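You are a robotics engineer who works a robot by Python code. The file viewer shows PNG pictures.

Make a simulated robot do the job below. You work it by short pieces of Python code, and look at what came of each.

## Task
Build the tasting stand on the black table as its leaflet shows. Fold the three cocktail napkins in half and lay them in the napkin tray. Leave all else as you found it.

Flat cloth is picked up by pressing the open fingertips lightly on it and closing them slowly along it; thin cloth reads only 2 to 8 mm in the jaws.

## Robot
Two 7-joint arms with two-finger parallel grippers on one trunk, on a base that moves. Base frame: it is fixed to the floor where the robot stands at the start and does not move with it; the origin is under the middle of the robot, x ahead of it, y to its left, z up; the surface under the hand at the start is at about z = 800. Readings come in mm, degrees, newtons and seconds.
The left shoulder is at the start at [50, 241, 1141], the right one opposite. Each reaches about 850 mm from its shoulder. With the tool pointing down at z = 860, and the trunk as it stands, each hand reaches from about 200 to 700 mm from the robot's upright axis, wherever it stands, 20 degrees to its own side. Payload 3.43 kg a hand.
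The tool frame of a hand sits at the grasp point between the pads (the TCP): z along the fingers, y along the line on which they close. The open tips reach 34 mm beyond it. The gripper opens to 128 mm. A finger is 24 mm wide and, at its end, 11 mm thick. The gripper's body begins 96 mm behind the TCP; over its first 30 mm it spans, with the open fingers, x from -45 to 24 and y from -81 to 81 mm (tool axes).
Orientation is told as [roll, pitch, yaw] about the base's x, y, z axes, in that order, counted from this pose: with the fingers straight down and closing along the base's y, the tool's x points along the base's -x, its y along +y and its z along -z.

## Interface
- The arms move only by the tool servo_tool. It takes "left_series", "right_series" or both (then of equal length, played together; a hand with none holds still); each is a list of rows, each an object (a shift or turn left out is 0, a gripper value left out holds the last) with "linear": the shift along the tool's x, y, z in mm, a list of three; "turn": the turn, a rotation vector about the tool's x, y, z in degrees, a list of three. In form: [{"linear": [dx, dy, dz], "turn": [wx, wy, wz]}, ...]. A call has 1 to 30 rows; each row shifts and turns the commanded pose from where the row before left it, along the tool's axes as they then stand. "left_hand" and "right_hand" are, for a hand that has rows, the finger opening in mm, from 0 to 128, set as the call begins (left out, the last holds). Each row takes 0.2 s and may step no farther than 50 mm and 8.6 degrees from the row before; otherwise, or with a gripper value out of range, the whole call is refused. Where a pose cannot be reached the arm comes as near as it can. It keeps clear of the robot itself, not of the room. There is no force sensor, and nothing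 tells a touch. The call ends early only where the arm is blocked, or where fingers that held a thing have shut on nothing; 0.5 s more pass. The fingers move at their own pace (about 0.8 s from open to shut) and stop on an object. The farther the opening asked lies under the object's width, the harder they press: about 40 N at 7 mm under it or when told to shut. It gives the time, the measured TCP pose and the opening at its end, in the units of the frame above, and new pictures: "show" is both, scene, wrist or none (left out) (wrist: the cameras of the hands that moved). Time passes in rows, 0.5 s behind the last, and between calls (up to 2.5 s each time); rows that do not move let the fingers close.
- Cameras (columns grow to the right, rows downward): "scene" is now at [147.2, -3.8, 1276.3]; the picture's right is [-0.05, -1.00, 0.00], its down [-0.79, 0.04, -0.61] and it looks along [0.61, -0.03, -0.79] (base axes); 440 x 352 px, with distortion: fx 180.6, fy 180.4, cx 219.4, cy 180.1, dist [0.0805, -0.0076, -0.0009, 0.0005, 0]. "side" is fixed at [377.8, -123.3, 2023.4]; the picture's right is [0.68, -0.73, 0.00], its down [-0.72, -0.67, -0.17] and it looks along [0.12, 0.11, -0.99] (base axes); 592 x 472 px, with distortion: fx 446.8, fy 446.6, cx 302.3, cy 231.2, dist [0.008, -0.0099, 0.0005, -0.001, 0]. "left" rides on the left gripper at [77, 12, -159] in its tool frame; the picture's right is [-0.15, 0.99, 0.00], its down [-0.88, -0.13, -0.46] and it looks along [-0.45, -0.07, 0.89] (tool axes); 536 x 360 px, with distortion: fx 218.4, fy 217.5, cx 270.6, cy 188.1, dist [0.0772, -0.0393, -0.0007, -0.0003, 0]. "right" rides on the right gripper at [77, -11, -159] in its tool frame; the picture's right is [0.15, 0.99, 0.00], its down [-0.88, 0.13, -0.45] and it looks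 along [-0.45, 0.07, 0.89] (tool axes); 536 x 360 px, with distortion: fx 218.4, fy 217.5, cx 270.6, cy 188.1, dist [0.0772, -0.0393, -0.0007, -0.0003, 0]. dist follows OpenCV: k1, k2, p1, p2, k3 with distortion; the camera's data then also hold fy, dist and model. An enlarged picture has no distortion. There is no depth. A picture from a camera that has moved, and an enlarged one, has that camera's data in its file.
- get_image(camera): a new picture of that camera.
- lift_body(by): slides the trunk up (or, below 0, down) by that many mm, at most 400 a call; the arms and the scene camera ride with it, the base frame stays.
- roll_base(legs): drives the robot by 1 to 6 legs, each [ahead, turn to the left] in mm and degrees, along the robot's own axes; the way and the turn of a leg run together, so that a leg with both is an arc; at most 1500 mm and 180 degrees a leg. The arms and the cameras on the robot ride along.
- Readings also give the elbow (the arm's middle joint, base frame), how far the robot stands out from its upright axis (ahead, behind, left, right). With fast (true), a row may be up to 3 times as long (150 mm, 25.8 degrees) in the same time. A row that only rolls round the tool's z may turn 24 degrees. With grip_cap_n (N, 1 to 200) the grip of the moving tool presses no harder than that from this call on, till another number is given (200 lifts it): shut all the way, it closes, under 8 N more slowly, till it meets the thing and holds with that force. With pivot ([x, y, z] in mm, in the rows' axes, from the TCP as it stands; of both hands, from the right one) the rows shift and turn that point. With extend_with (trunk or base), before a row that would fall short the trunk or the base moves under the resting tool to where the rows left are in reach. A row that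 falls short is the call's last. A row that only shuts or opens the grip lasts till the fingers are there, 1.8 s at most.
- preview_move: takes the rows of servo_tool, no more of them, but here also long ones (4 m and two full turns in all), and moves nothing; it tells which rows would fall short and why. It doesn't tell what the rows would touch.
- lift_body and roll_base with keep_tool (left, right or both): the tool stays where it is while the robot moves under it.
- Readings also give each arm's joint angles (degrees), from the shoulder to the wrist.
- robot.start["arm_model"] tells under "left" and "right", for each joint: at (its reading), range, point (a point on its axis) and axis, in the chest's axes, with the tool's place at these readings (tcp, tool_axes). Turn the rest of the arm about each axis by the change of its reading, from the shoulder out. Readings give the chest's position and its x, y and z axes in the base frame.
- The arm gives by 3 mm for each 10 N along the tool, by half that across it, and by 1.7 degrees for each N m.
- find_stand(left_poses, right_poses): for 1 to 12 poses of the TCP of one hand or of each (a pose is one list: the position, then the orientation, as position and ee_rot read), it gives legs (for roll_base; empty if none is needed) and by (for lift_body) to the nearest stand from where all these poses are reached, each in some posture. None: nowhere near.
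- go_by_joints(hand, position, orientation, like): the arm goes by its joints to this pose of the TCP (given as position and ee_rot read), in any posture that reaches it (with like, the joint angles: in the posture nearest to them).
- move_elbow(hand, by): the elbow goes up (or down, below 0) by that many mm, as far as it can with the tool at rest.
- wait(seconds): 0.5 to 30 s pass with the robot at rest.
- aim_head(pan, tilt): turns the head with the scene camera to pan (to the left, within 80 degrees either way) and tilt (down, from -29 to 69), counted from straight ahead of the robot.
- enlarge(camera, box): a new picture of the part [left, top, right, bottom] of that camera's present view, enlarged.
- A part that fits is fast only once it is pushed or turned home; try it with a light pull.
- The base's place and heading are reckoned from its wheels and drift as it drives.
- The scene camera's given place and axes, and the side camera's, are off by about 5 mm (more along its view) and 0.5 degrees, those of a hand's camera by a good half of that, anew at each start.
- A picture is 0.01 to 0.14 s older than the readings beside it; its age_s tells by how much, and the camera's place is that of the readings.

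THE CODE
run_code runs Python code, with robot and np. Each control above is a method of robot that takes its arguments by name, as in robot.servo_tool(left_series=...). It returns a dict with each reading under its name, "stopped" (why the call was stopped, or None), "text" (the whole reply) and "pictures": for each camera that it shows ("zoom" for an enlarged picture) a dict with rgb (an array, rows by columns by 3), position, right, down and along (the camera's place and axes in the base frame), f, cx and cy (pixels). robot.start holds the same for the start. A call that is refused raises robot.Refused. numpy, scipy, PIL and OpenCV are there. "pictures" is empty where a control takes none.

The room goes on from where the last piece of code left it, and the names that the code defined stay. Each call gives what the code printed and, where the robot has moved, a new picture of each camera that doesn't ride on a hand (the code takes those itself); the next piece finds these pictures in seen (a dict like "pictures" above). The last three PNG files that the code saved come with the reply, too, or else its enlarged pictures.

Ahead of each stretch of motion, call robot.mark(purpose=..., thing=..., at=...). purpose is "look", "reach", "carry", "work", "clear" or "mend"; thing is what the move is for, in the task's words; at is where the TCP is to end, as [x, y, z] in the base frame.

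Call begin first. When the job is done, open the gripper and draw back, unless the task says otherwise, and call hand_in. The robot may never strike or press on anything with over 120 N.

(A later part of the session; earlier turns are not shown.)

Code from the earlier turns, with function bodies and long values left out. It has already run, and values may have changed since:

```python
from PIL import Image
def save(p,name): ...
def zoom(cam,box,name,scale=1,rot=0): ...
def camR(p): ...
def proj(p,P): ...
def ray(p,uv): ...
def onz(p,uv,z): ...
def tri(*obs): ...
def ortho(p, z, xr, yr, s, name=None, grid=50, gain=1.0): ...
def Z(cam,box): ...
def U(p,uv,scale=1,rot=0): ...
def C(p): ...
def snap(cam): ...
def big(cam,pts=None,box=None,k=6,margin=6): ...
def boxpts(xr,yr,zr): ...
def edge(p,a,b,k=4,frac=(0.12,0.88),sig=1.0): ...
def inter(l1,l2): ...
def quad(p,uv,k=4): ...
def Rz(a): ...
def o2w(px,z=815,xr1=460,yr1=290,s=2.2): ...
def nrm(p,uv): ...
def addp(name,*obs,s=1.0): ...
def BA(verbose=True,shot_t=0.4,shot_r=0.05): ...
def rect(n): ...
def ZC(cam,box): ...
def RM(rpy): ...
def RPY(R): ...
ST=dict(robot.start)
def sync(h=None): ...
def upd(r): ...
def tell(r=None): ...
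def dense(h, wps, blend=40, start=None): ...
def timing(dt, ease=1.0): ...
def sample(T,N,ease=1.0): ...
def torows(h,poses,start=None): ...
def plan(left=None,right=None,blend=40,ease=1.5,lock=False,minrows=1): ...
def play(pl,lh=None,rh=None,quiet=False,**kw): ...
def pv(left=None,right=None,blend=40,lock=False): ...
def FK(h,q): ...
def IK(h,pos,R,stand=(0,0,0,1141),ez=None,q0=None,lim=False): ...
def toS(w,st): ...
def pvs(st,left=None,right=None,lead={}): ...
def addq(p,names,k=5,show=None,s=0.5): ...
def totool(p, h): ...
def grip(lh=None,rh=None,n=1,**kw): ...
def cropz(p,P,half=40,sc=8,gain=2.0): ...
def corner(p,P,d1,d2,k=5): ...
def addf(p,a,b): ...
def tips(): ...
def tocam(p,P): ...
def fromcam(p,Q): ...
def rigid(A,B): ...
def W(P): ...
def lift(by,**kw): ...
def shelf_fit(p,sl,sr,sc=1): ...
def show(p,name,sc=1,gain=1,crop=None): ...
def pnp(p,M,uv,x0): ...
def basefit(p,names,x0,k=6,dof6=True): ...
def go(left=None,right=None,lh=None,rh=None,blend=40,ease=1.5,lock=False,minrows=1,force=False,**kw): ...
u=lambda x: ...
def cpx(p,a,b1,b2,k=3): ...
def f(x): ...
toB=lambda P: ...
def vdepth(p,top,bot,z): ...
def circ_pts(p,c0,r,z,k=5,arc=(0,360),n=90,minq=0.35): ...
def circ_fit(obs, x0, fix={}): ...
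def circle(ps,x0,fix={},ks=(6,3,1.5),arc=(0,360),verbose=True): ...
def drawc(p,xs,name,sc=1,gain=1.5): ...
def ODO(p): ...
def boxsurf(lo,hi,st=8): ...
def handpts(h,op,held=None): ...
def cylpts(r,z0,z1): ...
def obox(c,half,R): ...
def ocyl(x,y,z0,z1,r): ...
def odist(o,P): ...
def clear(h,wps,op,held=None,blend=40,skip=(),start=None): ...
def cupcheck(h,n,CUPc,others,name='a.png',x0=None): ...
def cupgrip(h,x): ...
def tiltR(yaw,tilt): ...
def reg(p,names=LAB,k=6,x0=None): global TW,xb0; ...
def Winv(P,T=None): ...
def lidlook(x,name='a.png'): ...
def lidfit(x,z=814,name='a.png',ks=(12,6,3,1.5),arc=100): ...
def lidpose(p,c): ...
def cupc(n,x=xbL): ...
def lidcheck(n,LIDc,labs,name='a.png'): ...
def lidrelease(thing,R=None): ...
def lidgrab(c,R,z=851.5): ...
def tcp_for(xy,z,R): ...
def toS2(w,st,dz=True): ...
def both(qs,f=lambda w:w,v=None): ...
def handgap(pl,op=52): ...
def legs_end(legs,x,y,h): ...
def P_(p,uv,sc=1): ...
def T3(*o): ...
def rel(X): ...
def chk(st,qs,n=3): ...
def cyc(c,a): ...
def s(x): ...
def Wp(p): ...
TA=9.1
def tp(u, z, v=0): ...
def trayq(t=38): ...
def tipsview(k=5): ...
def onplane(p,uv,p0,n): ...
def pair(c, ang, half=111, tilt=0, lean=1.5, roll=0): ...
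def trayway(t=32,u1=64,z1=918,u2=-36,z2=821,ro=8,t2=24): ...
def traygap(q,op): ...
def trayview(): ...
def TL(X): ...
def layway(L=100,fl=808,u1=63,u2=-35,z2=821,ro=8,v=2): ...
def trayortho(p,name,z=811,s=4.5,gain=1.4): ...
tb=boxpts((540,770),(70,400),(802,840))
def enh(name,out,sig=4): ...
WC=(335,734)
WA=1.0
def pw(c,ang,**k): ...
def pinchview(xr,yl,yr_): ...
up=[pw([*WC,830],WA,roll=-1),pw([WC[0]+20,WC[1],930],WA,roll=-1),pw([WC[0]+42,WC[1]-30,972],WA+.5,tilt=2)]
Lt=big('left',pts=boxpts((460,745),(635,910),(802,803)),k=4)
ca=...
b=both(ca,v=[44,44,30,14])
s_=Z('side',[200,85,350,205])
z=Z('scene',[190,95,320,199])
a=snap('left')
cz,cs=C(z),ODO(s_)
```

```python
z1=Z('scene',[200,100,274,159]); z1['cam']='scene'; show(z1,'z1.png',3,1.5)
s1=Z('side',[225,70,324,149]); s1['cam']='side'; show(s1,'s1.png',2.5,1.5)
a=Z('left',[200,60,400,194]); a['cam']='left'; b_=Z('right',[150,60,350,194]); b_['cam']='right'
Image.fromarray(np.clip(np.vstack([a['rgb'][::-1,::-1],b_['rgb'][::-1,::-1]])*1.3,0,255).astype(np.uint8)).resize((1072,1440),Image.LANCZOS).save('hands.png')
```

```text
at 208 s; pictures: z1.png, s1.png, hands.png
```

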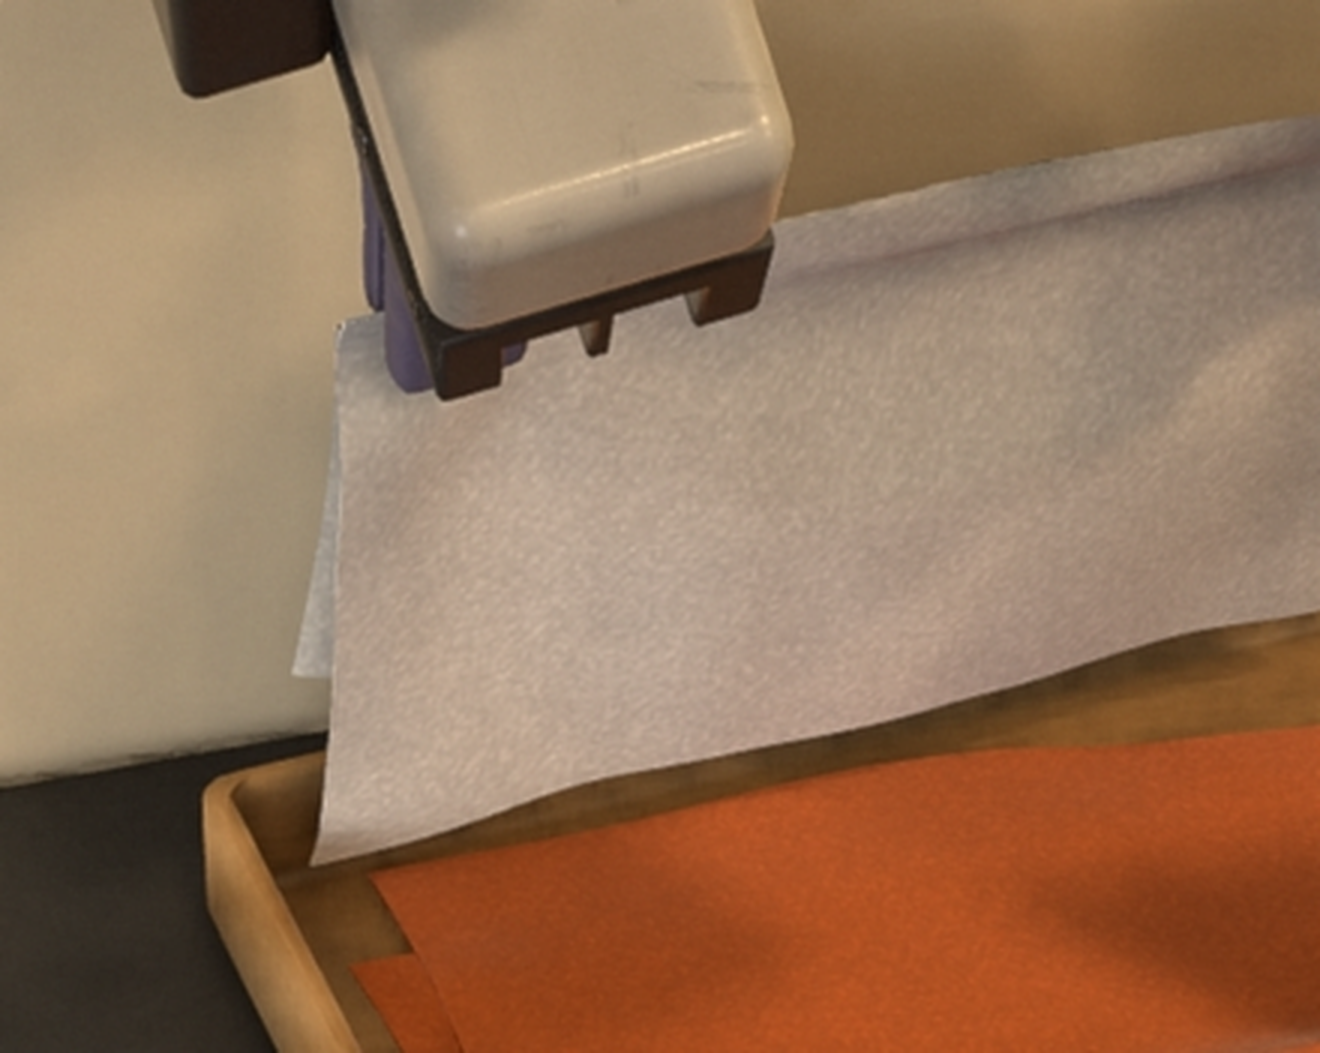

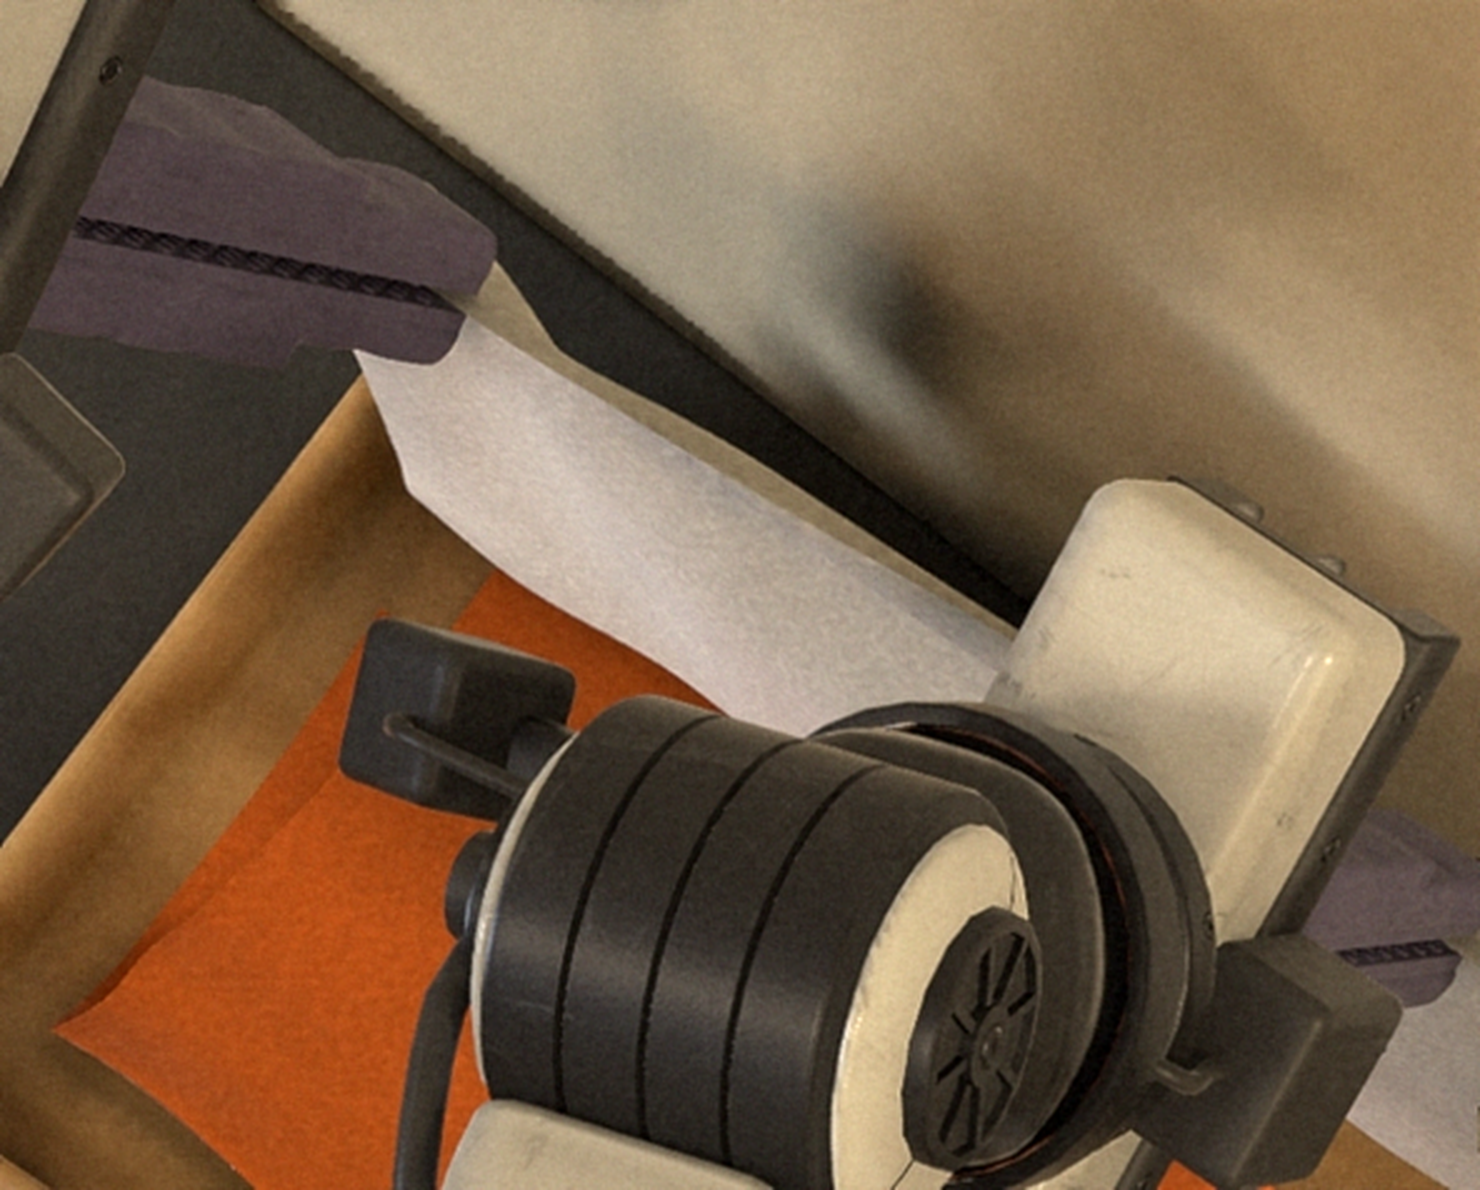

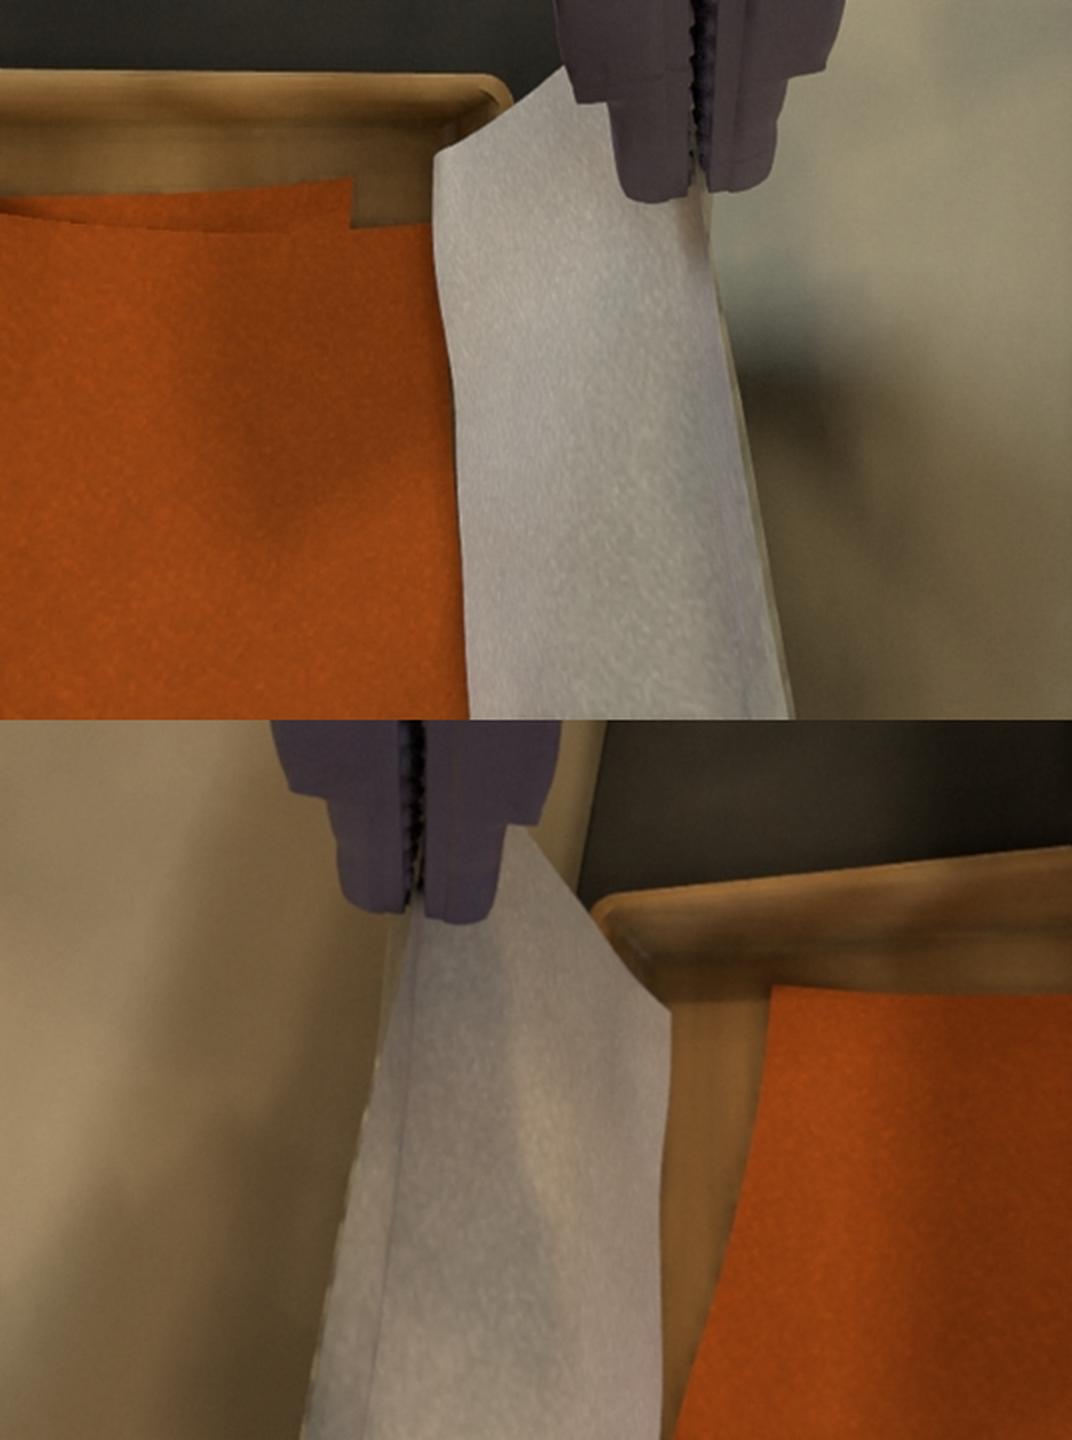

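```python
v0=-2
lay=[pw(tp(66,938,v0+1),TA,tilt=32,roll=8),pw(tp(44,921,v0),TA,tilt=30,roll=8),pw(tp(-42,832,v0),TA,tilt=24,roll=8)]
print(traygap(lay[-1],16))
r=go(**both(lay,v=[10,13,16]),lock=True,blend=8)
V=trayview()
```

```text
{'left': {'floor': np.float64(13.7), 'near': np.float64(16.1), 'side': np.float64(25.2)}, 'right': {'floor': np.float64(15.0), 'near': np.float64(16.1), 'side': np.float64(24.5)}}
t 210.9 stopped None chest [49.3, 490.6, 1149.4] base [50.4, 487.7, -8.1]
  left [577.5, 332.7, 862.1] [-24.7, 10.4, 94.1] open 2.1 err [-0.7 -0.2 -0.3] elb [433.0, 646.0, 1169.0] q [95.1, -2.7, -111.0, 77.1, -107.7, 62.8, 12.9]
  right [611.8, 123.5, 862.8] [24.3, -3.9, -82.8] open 2.1 err [ 0.2  0.1 -0.2] elb [245.0, -5.0, 1111.0] q [79.7, 49.3, -87.9, 87.1, -110.5, 63.3, -64.2]
at 211 s; pictures: scene, side, sd.png, z.png, hands.png
```

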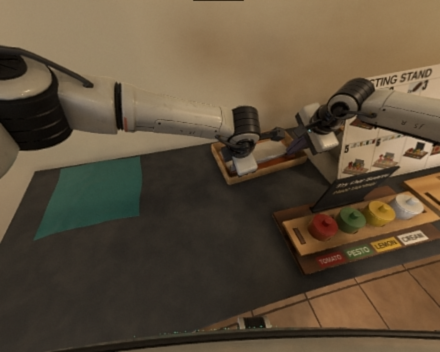

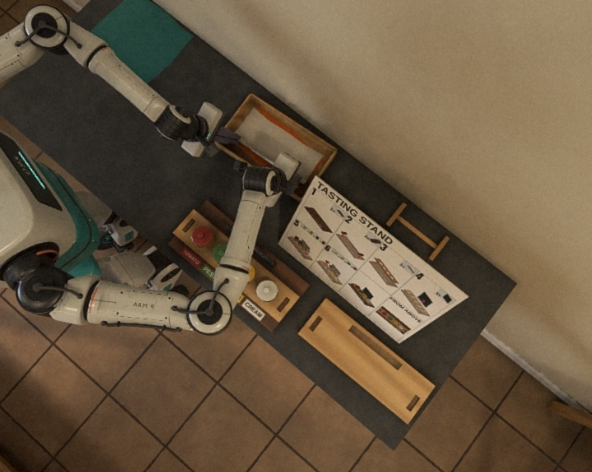

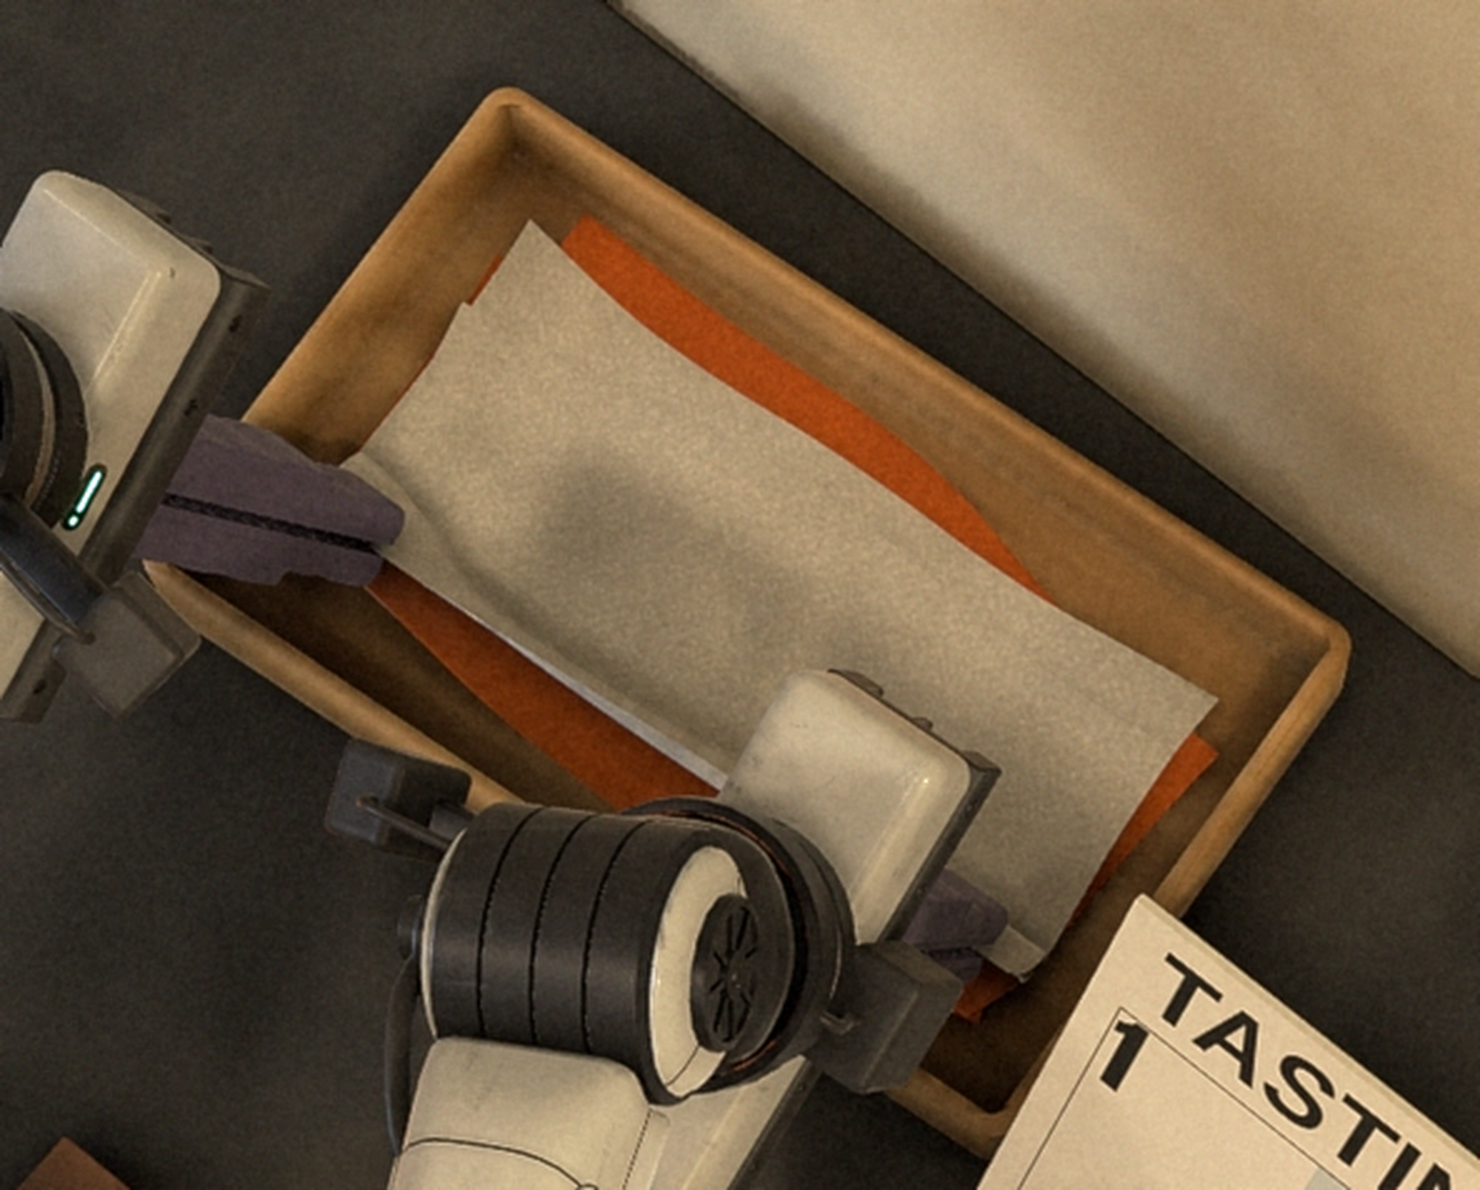

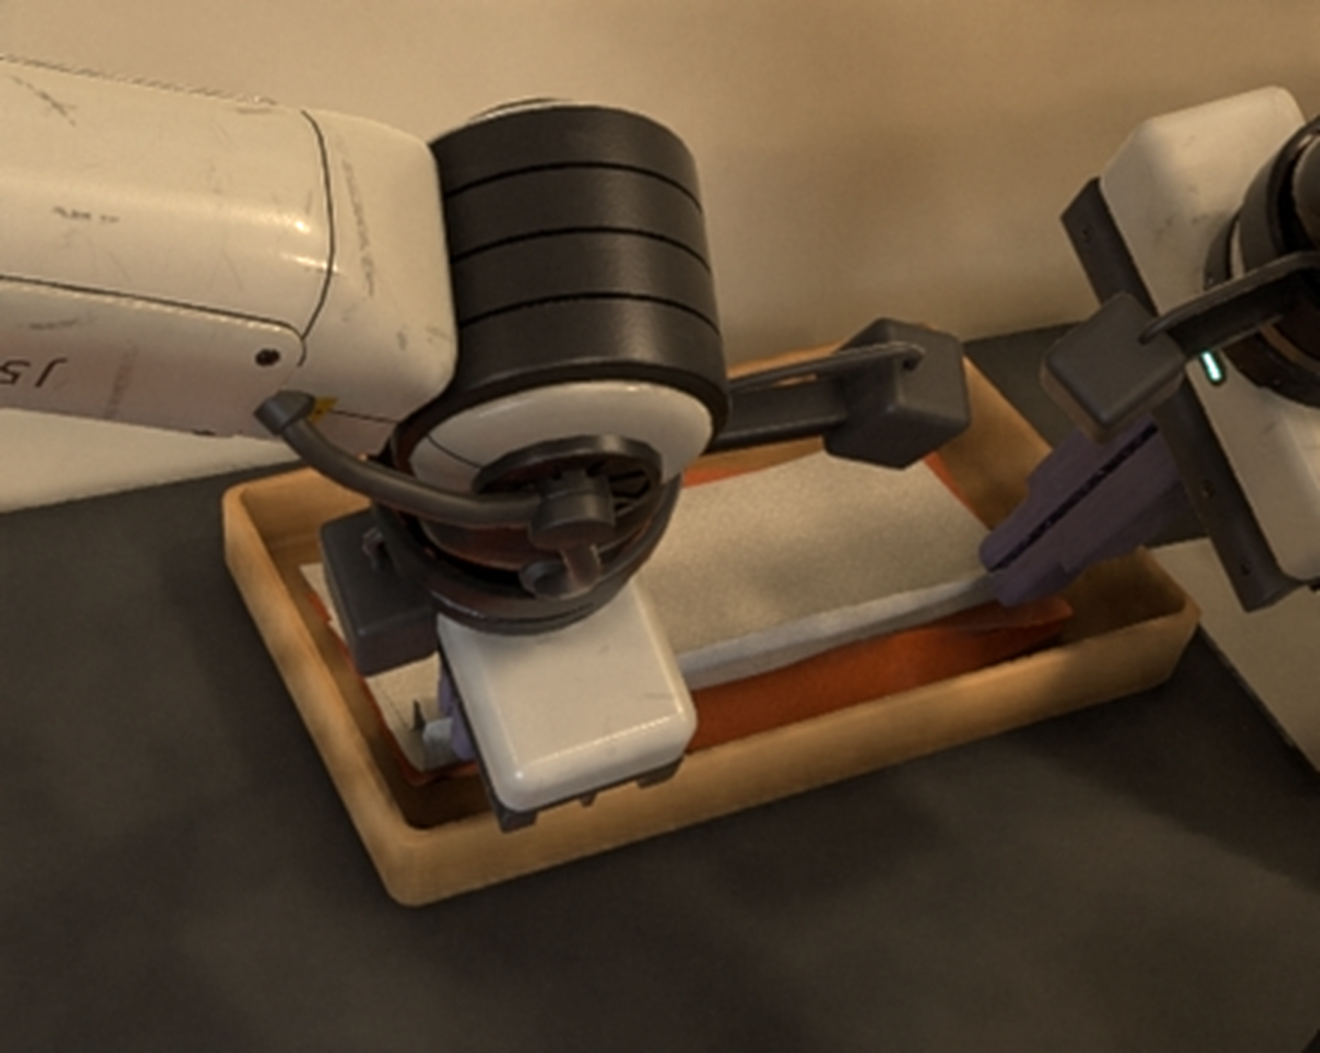

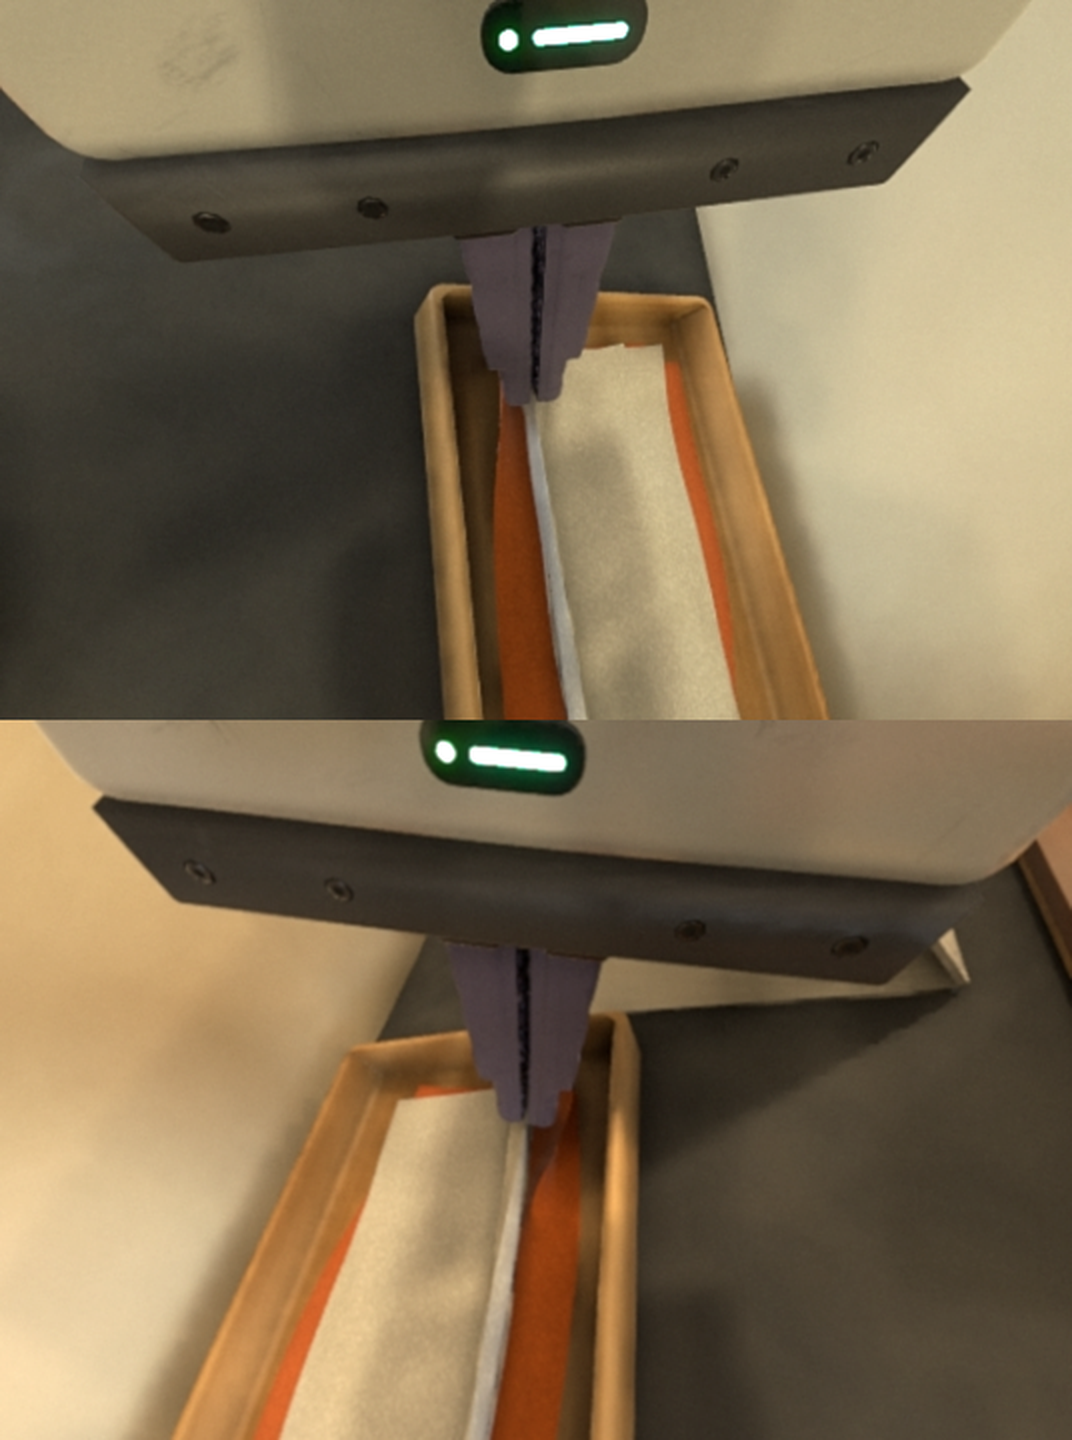

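```python
Lt=big('left',box=[120,0,330,215],k=5); trayortho(C(Lt),'o1.png',z=817,gain=1.2)
Rt=big('right',box=[230,0,420,200],k=5); trayortho(C(Rt),'o2.png',z=817,gain=1.1)
Sd=big('side',pts=tb,k=6); trayortho(ODO(Sd),'o3.png',z=817,gain=1.3)
```

```text
at 211 s; pictures: o1.png, o2.png, o3.png
```

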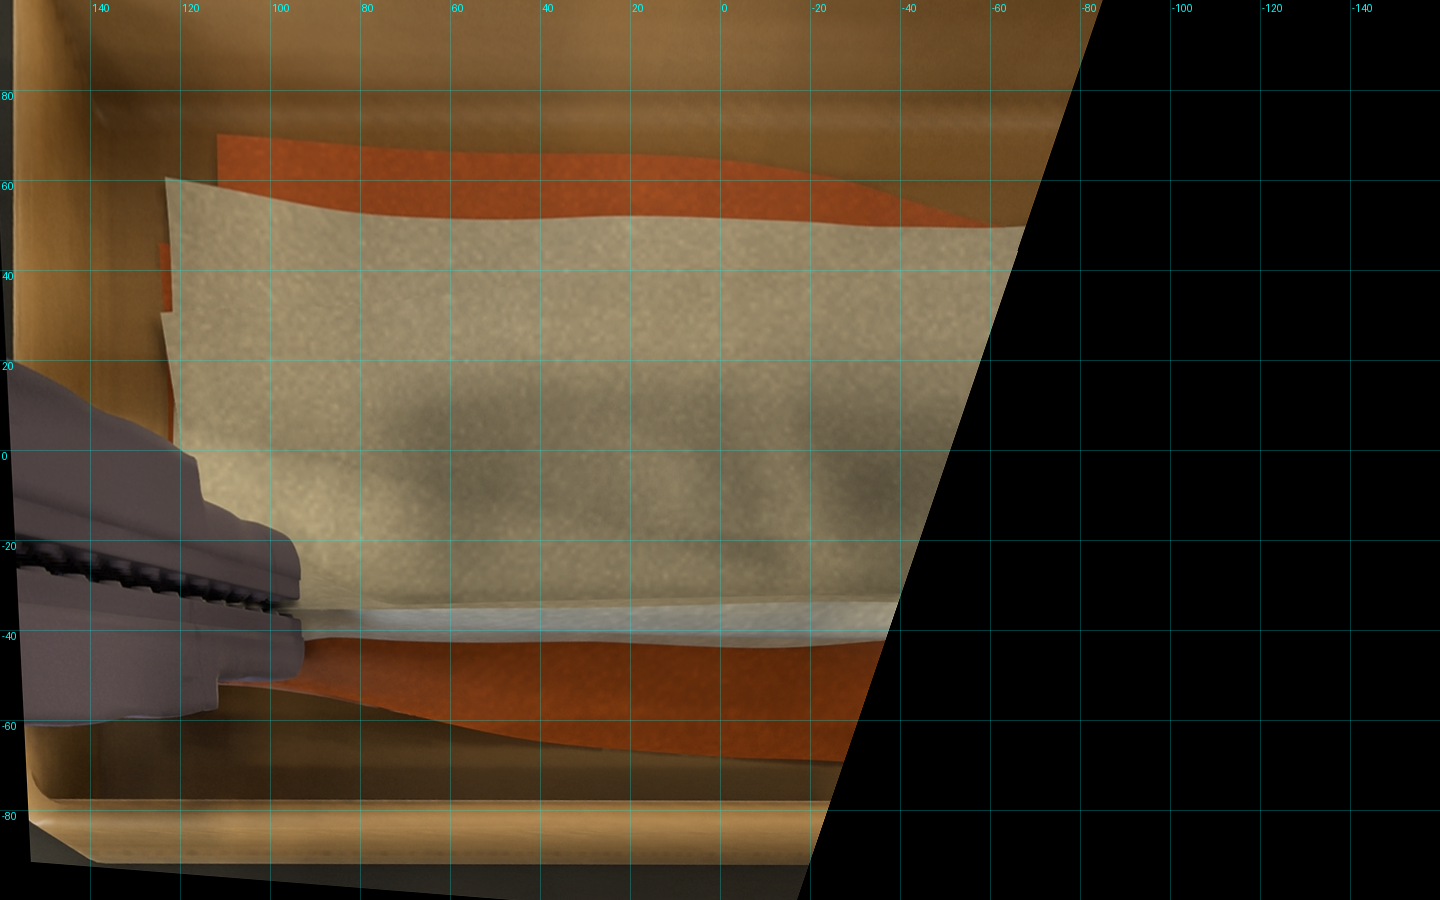

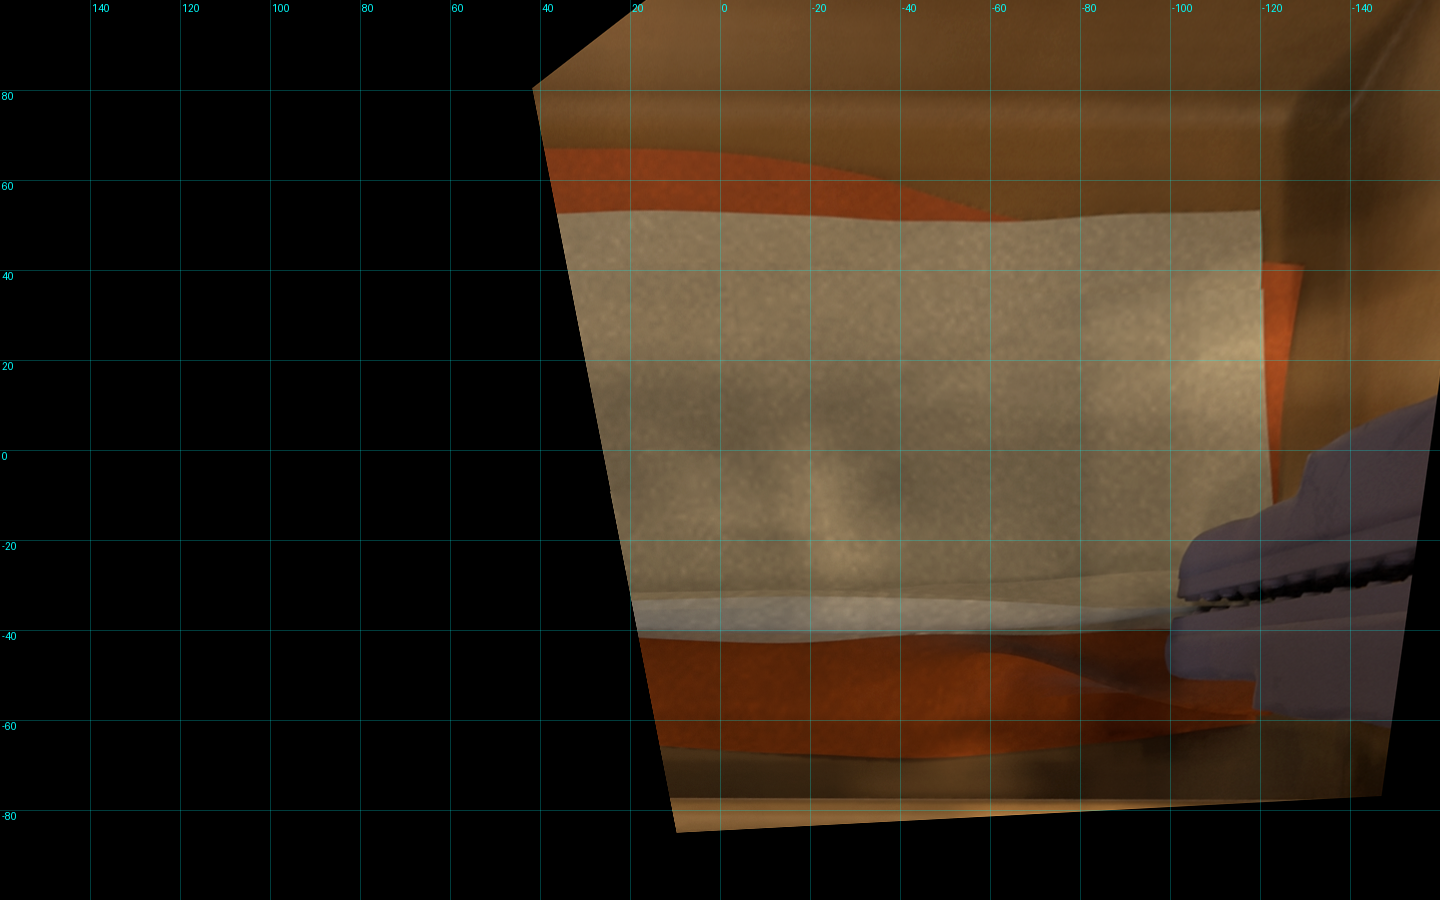

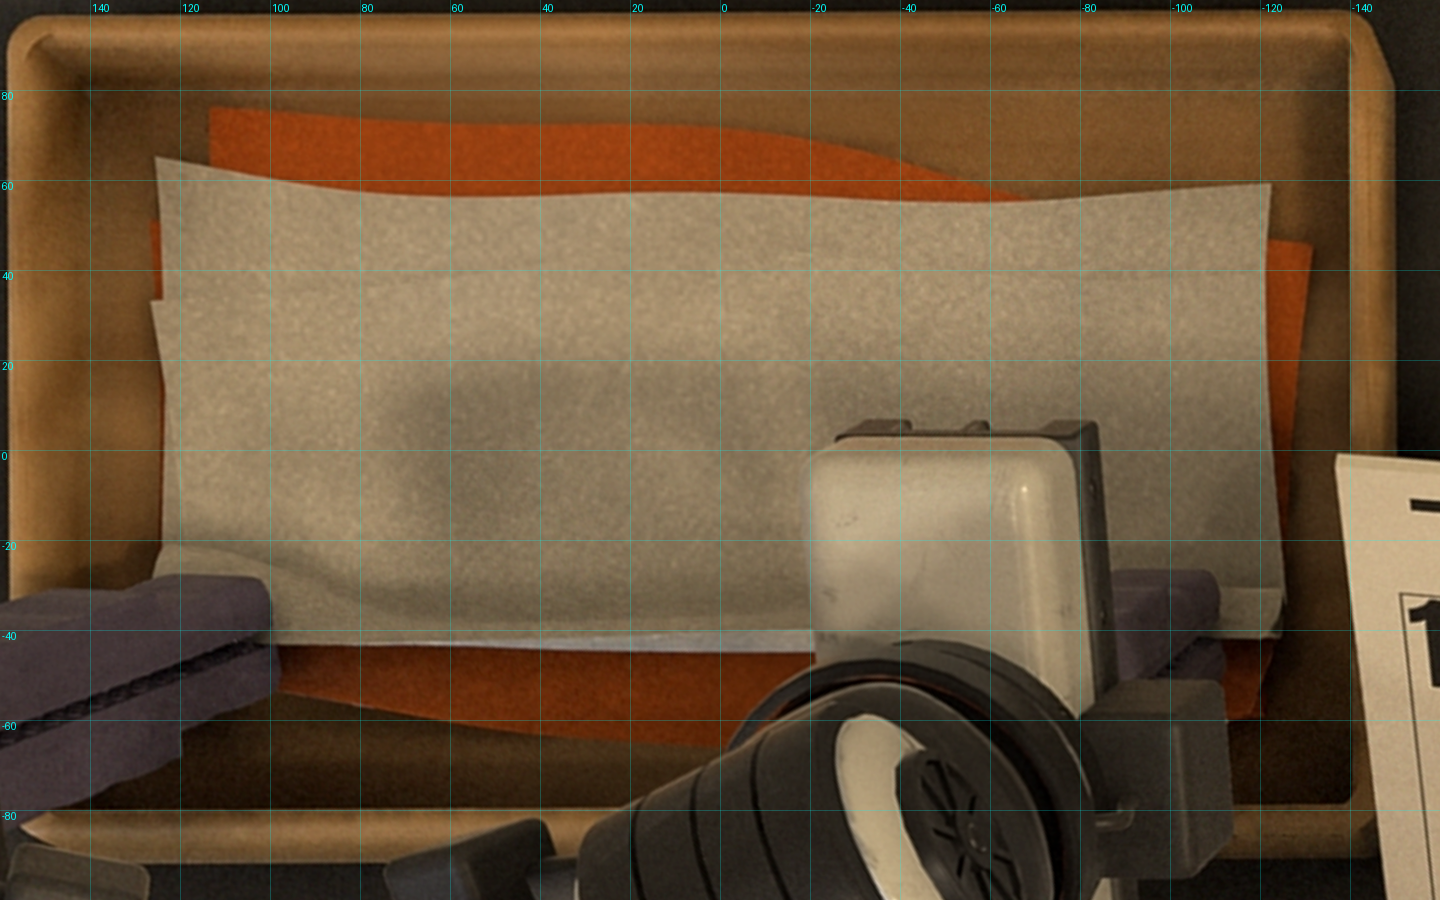

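```python
TEC=(604.5,776.3); TEA=3.8
def rot_about(c,deg):
    o=np.array(ST['robot x, y, heading'][:2]); return np.r_[o+(Rz(np.radians(deg))@np.r_[np.array(c[:2])-o,0])[:2],c[2]]
for hd in(11,13,15,17,19):
    for ro in(0,-2,-4):
        st=(48.4,489.7,hd,1150)
        print(hd,ro,s(chk(st,[pw([520,730,900],TEA),pw([TEC[0]+6,TEC[1],830],TEA,roll=ro),pw([TEC[0]+6,TEC[1],800],TEA,roll=ro),pw([TEC[0]+3,TEC[1],900],TEA,roll=ro,tilt=5),pw([570,750,975],TEA,tilt=10)])),end=' | ')
    print()
```

```text
11 0 r: the arm would meet the  17.0  | 11 -2 r: the arm is stretched; s 9.0 m | 11 -4 r: the arm would meet the  9.0 m | 
13 0 r: the arm would meet the  4.0 m | 13 -2 ok | 13 -4 ok | 
15 0 ok | 15 -2 ok | 15 -4 ok | 
17 0 ok | 17 -2 ok | 17 -4 ok | 
19 0 ok | 19 -2 ok | 19 -4 ok |
at 211 s; pictures: scene, side
```

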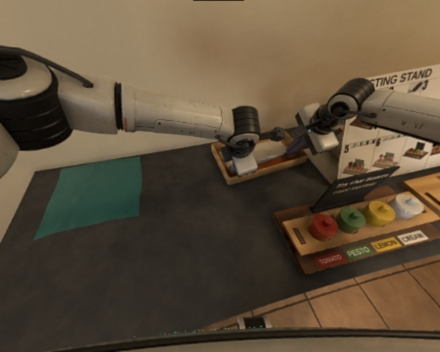

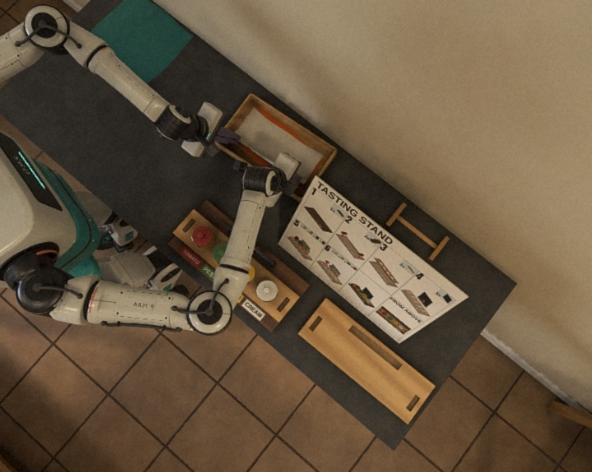

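```python
robot.mark(purpose='clear',thing='white cocktail napkin',at=[595,580,945])
grip(lh=16,rh=16)
pre=rot_about([505,715,910],-24.5); print(pre)
qs=[pw(tp(-55,863,v0+3),TA,tilt=24,roll=8),pw([550,310,915],4,tilt=14,roll=4),pw(pre,TEA-22,tilt=0,roll=-1)]
b=both(qs,v=[16,40,46])
for h in b: clear(h,b[h],16,skip=('table','tray'))
r=go(**b,lock=True,blend=[15,60])
Sd=big('side',pts=tb,k=6); trayortho(ODO(Sd),'o3.png',z=817,gain=1.3)
z=Z('scene',[205,110,315,198]); z['cam']='scene'; show(z,'z.png',3,1.3)
```

```text
t 211.4 stopped None chest [49.4, 490.6, 1149.4] base [50.4, 487.7, -8.1]
  left [577.4, 332.7, 862.1] [-24.7, 10.4, 94.1] open 15.9 err [-0.8 -0.2 -0.3] elb [433.0, 646.0, 1170.0] q [95.1, -2.7, -111.0, 77.1, -107.7, 62.9, 12.9]
  right [611.7, 123.3, 862.8] [24.3, -3.9, -82.8] open 15.9 err [ 0.1 -0.1 -0.2] elb [245.0, -5.0, 1111.0] q [79.6, 49.4, -87.9, 87.1, -110.5, 63.3, -64.2]
[558.33 506.01 910.  ]
left clearance {}
right clearance {'leaflet': (26.6, 0.0)}
t 214.2 stopped None chest [49.3, 490.6, 1150.3] base [50.4, 487.7, -8.1]
  left [590.7, 606.6, 944.3] [-0.1, 2.7, 71.9] open 15.9 err [-0.6  0.4  0.3] elb [410.0, 854.0, 1202.0] q [102.5, 36.6, -103.3, 85.9, -77.5, 83.4, -52.5]
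  right [525.2, 404.9, 944.4] [0.1, 4.4, -108.0] open 15.9 err [0.2 0.2 0.5] elb [356.0, 138.0, 1147.0] q [88.9, 15.8, -83.2, 84.8, -90.9, 92.1, -11.2]
at 214 s; pictures: scene, side, o3.png, z.png
```

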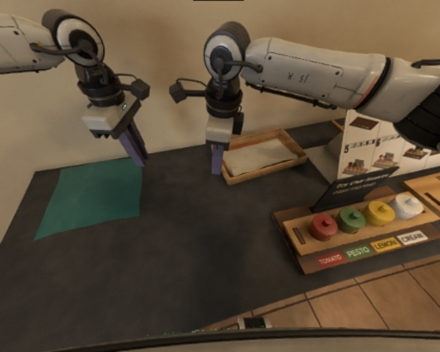

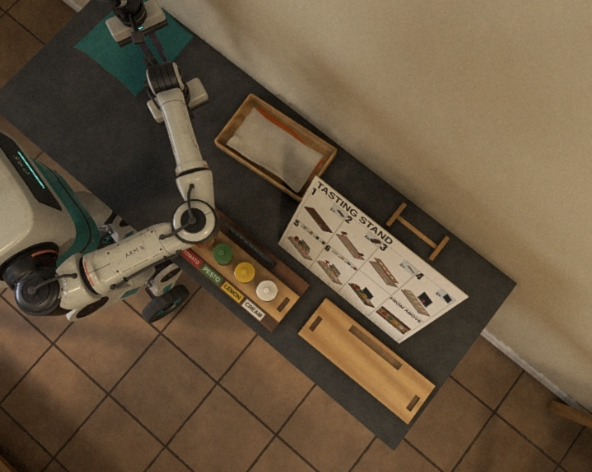

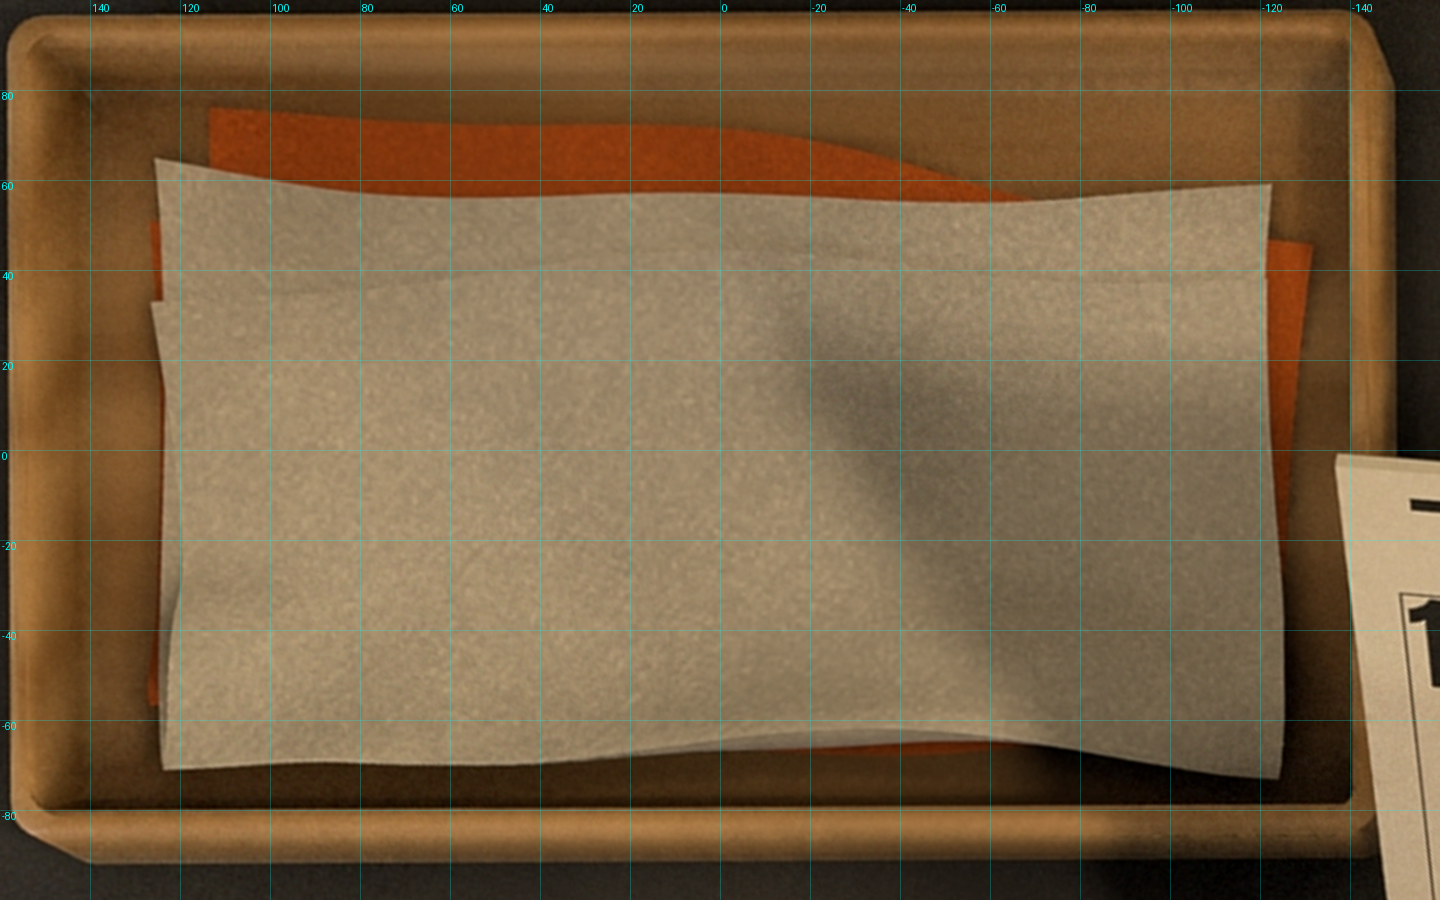

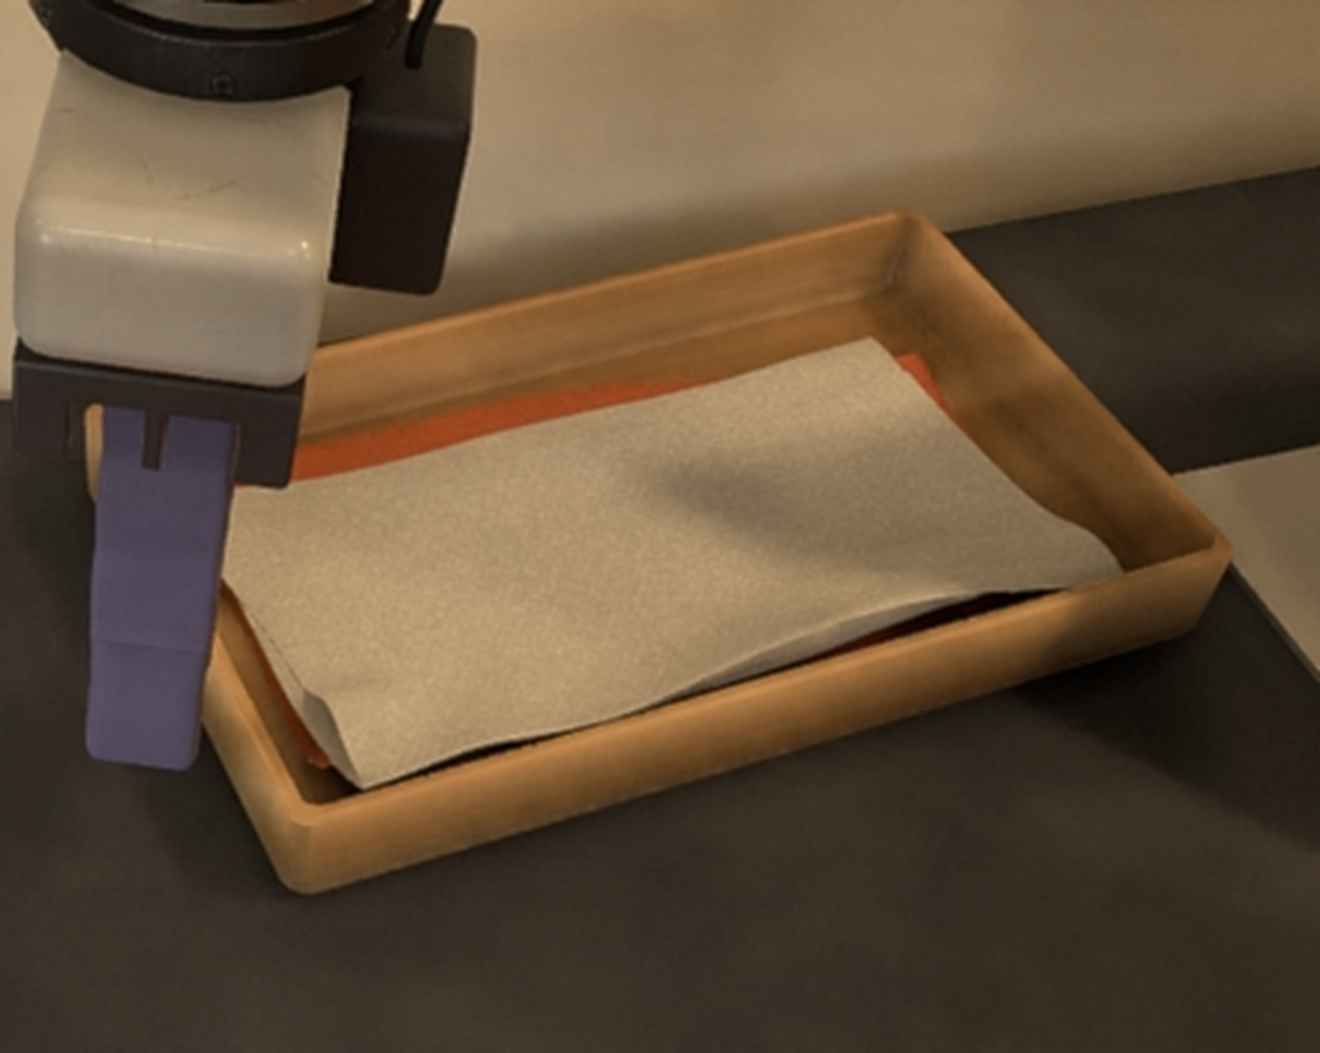

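```python
robot.mark(purpose='reach',thing='teal cocktail napkin',at=[598,880,836])
r=upd(robot.roll_base(legs=[[0,24.5]])); sync(); tell(); print(r['stopped'])
Lq=big('left',pts=boxpts((455,745),(635,920),(802,803)),k=3); Rq=big('right',pts=boxpts((455,745),(635,920),(802,803)),k=3)
_=ortho(C(Lq),802.5,(450,770),(620,940),4,'o1.png',20,1.3); _=ortho(C(Rq),802.5,(450,770),(620,940),4,'o2.png',20,1.3)
```

```text
t 216.1 stopped None chest [49.3, 490.8, 1150.3] base [50.2, 488.2, 16.6]
  left [493.0, 821.4, 943.9] [-0.1, 2.6, 96.6] open 15.9 err [0. 0. 0.] elb [226.0, 971.0, 1202.0] q [102.5, 36.6, -103.3, 86.1, -77.6, 83.4, -52.2]
  right [518.1, 610.5, 944.0] [0.1, 4.5, -83.3] open 15.9 err [0. 0. 0.] elb [476.0, 296.0, 1147.0] q [88.8, 16.0, -83.2, 85.0, -90.9, 92.0, -11.3]
None
at 216 s; pictures: scene, side, o1.png, o2.png
```

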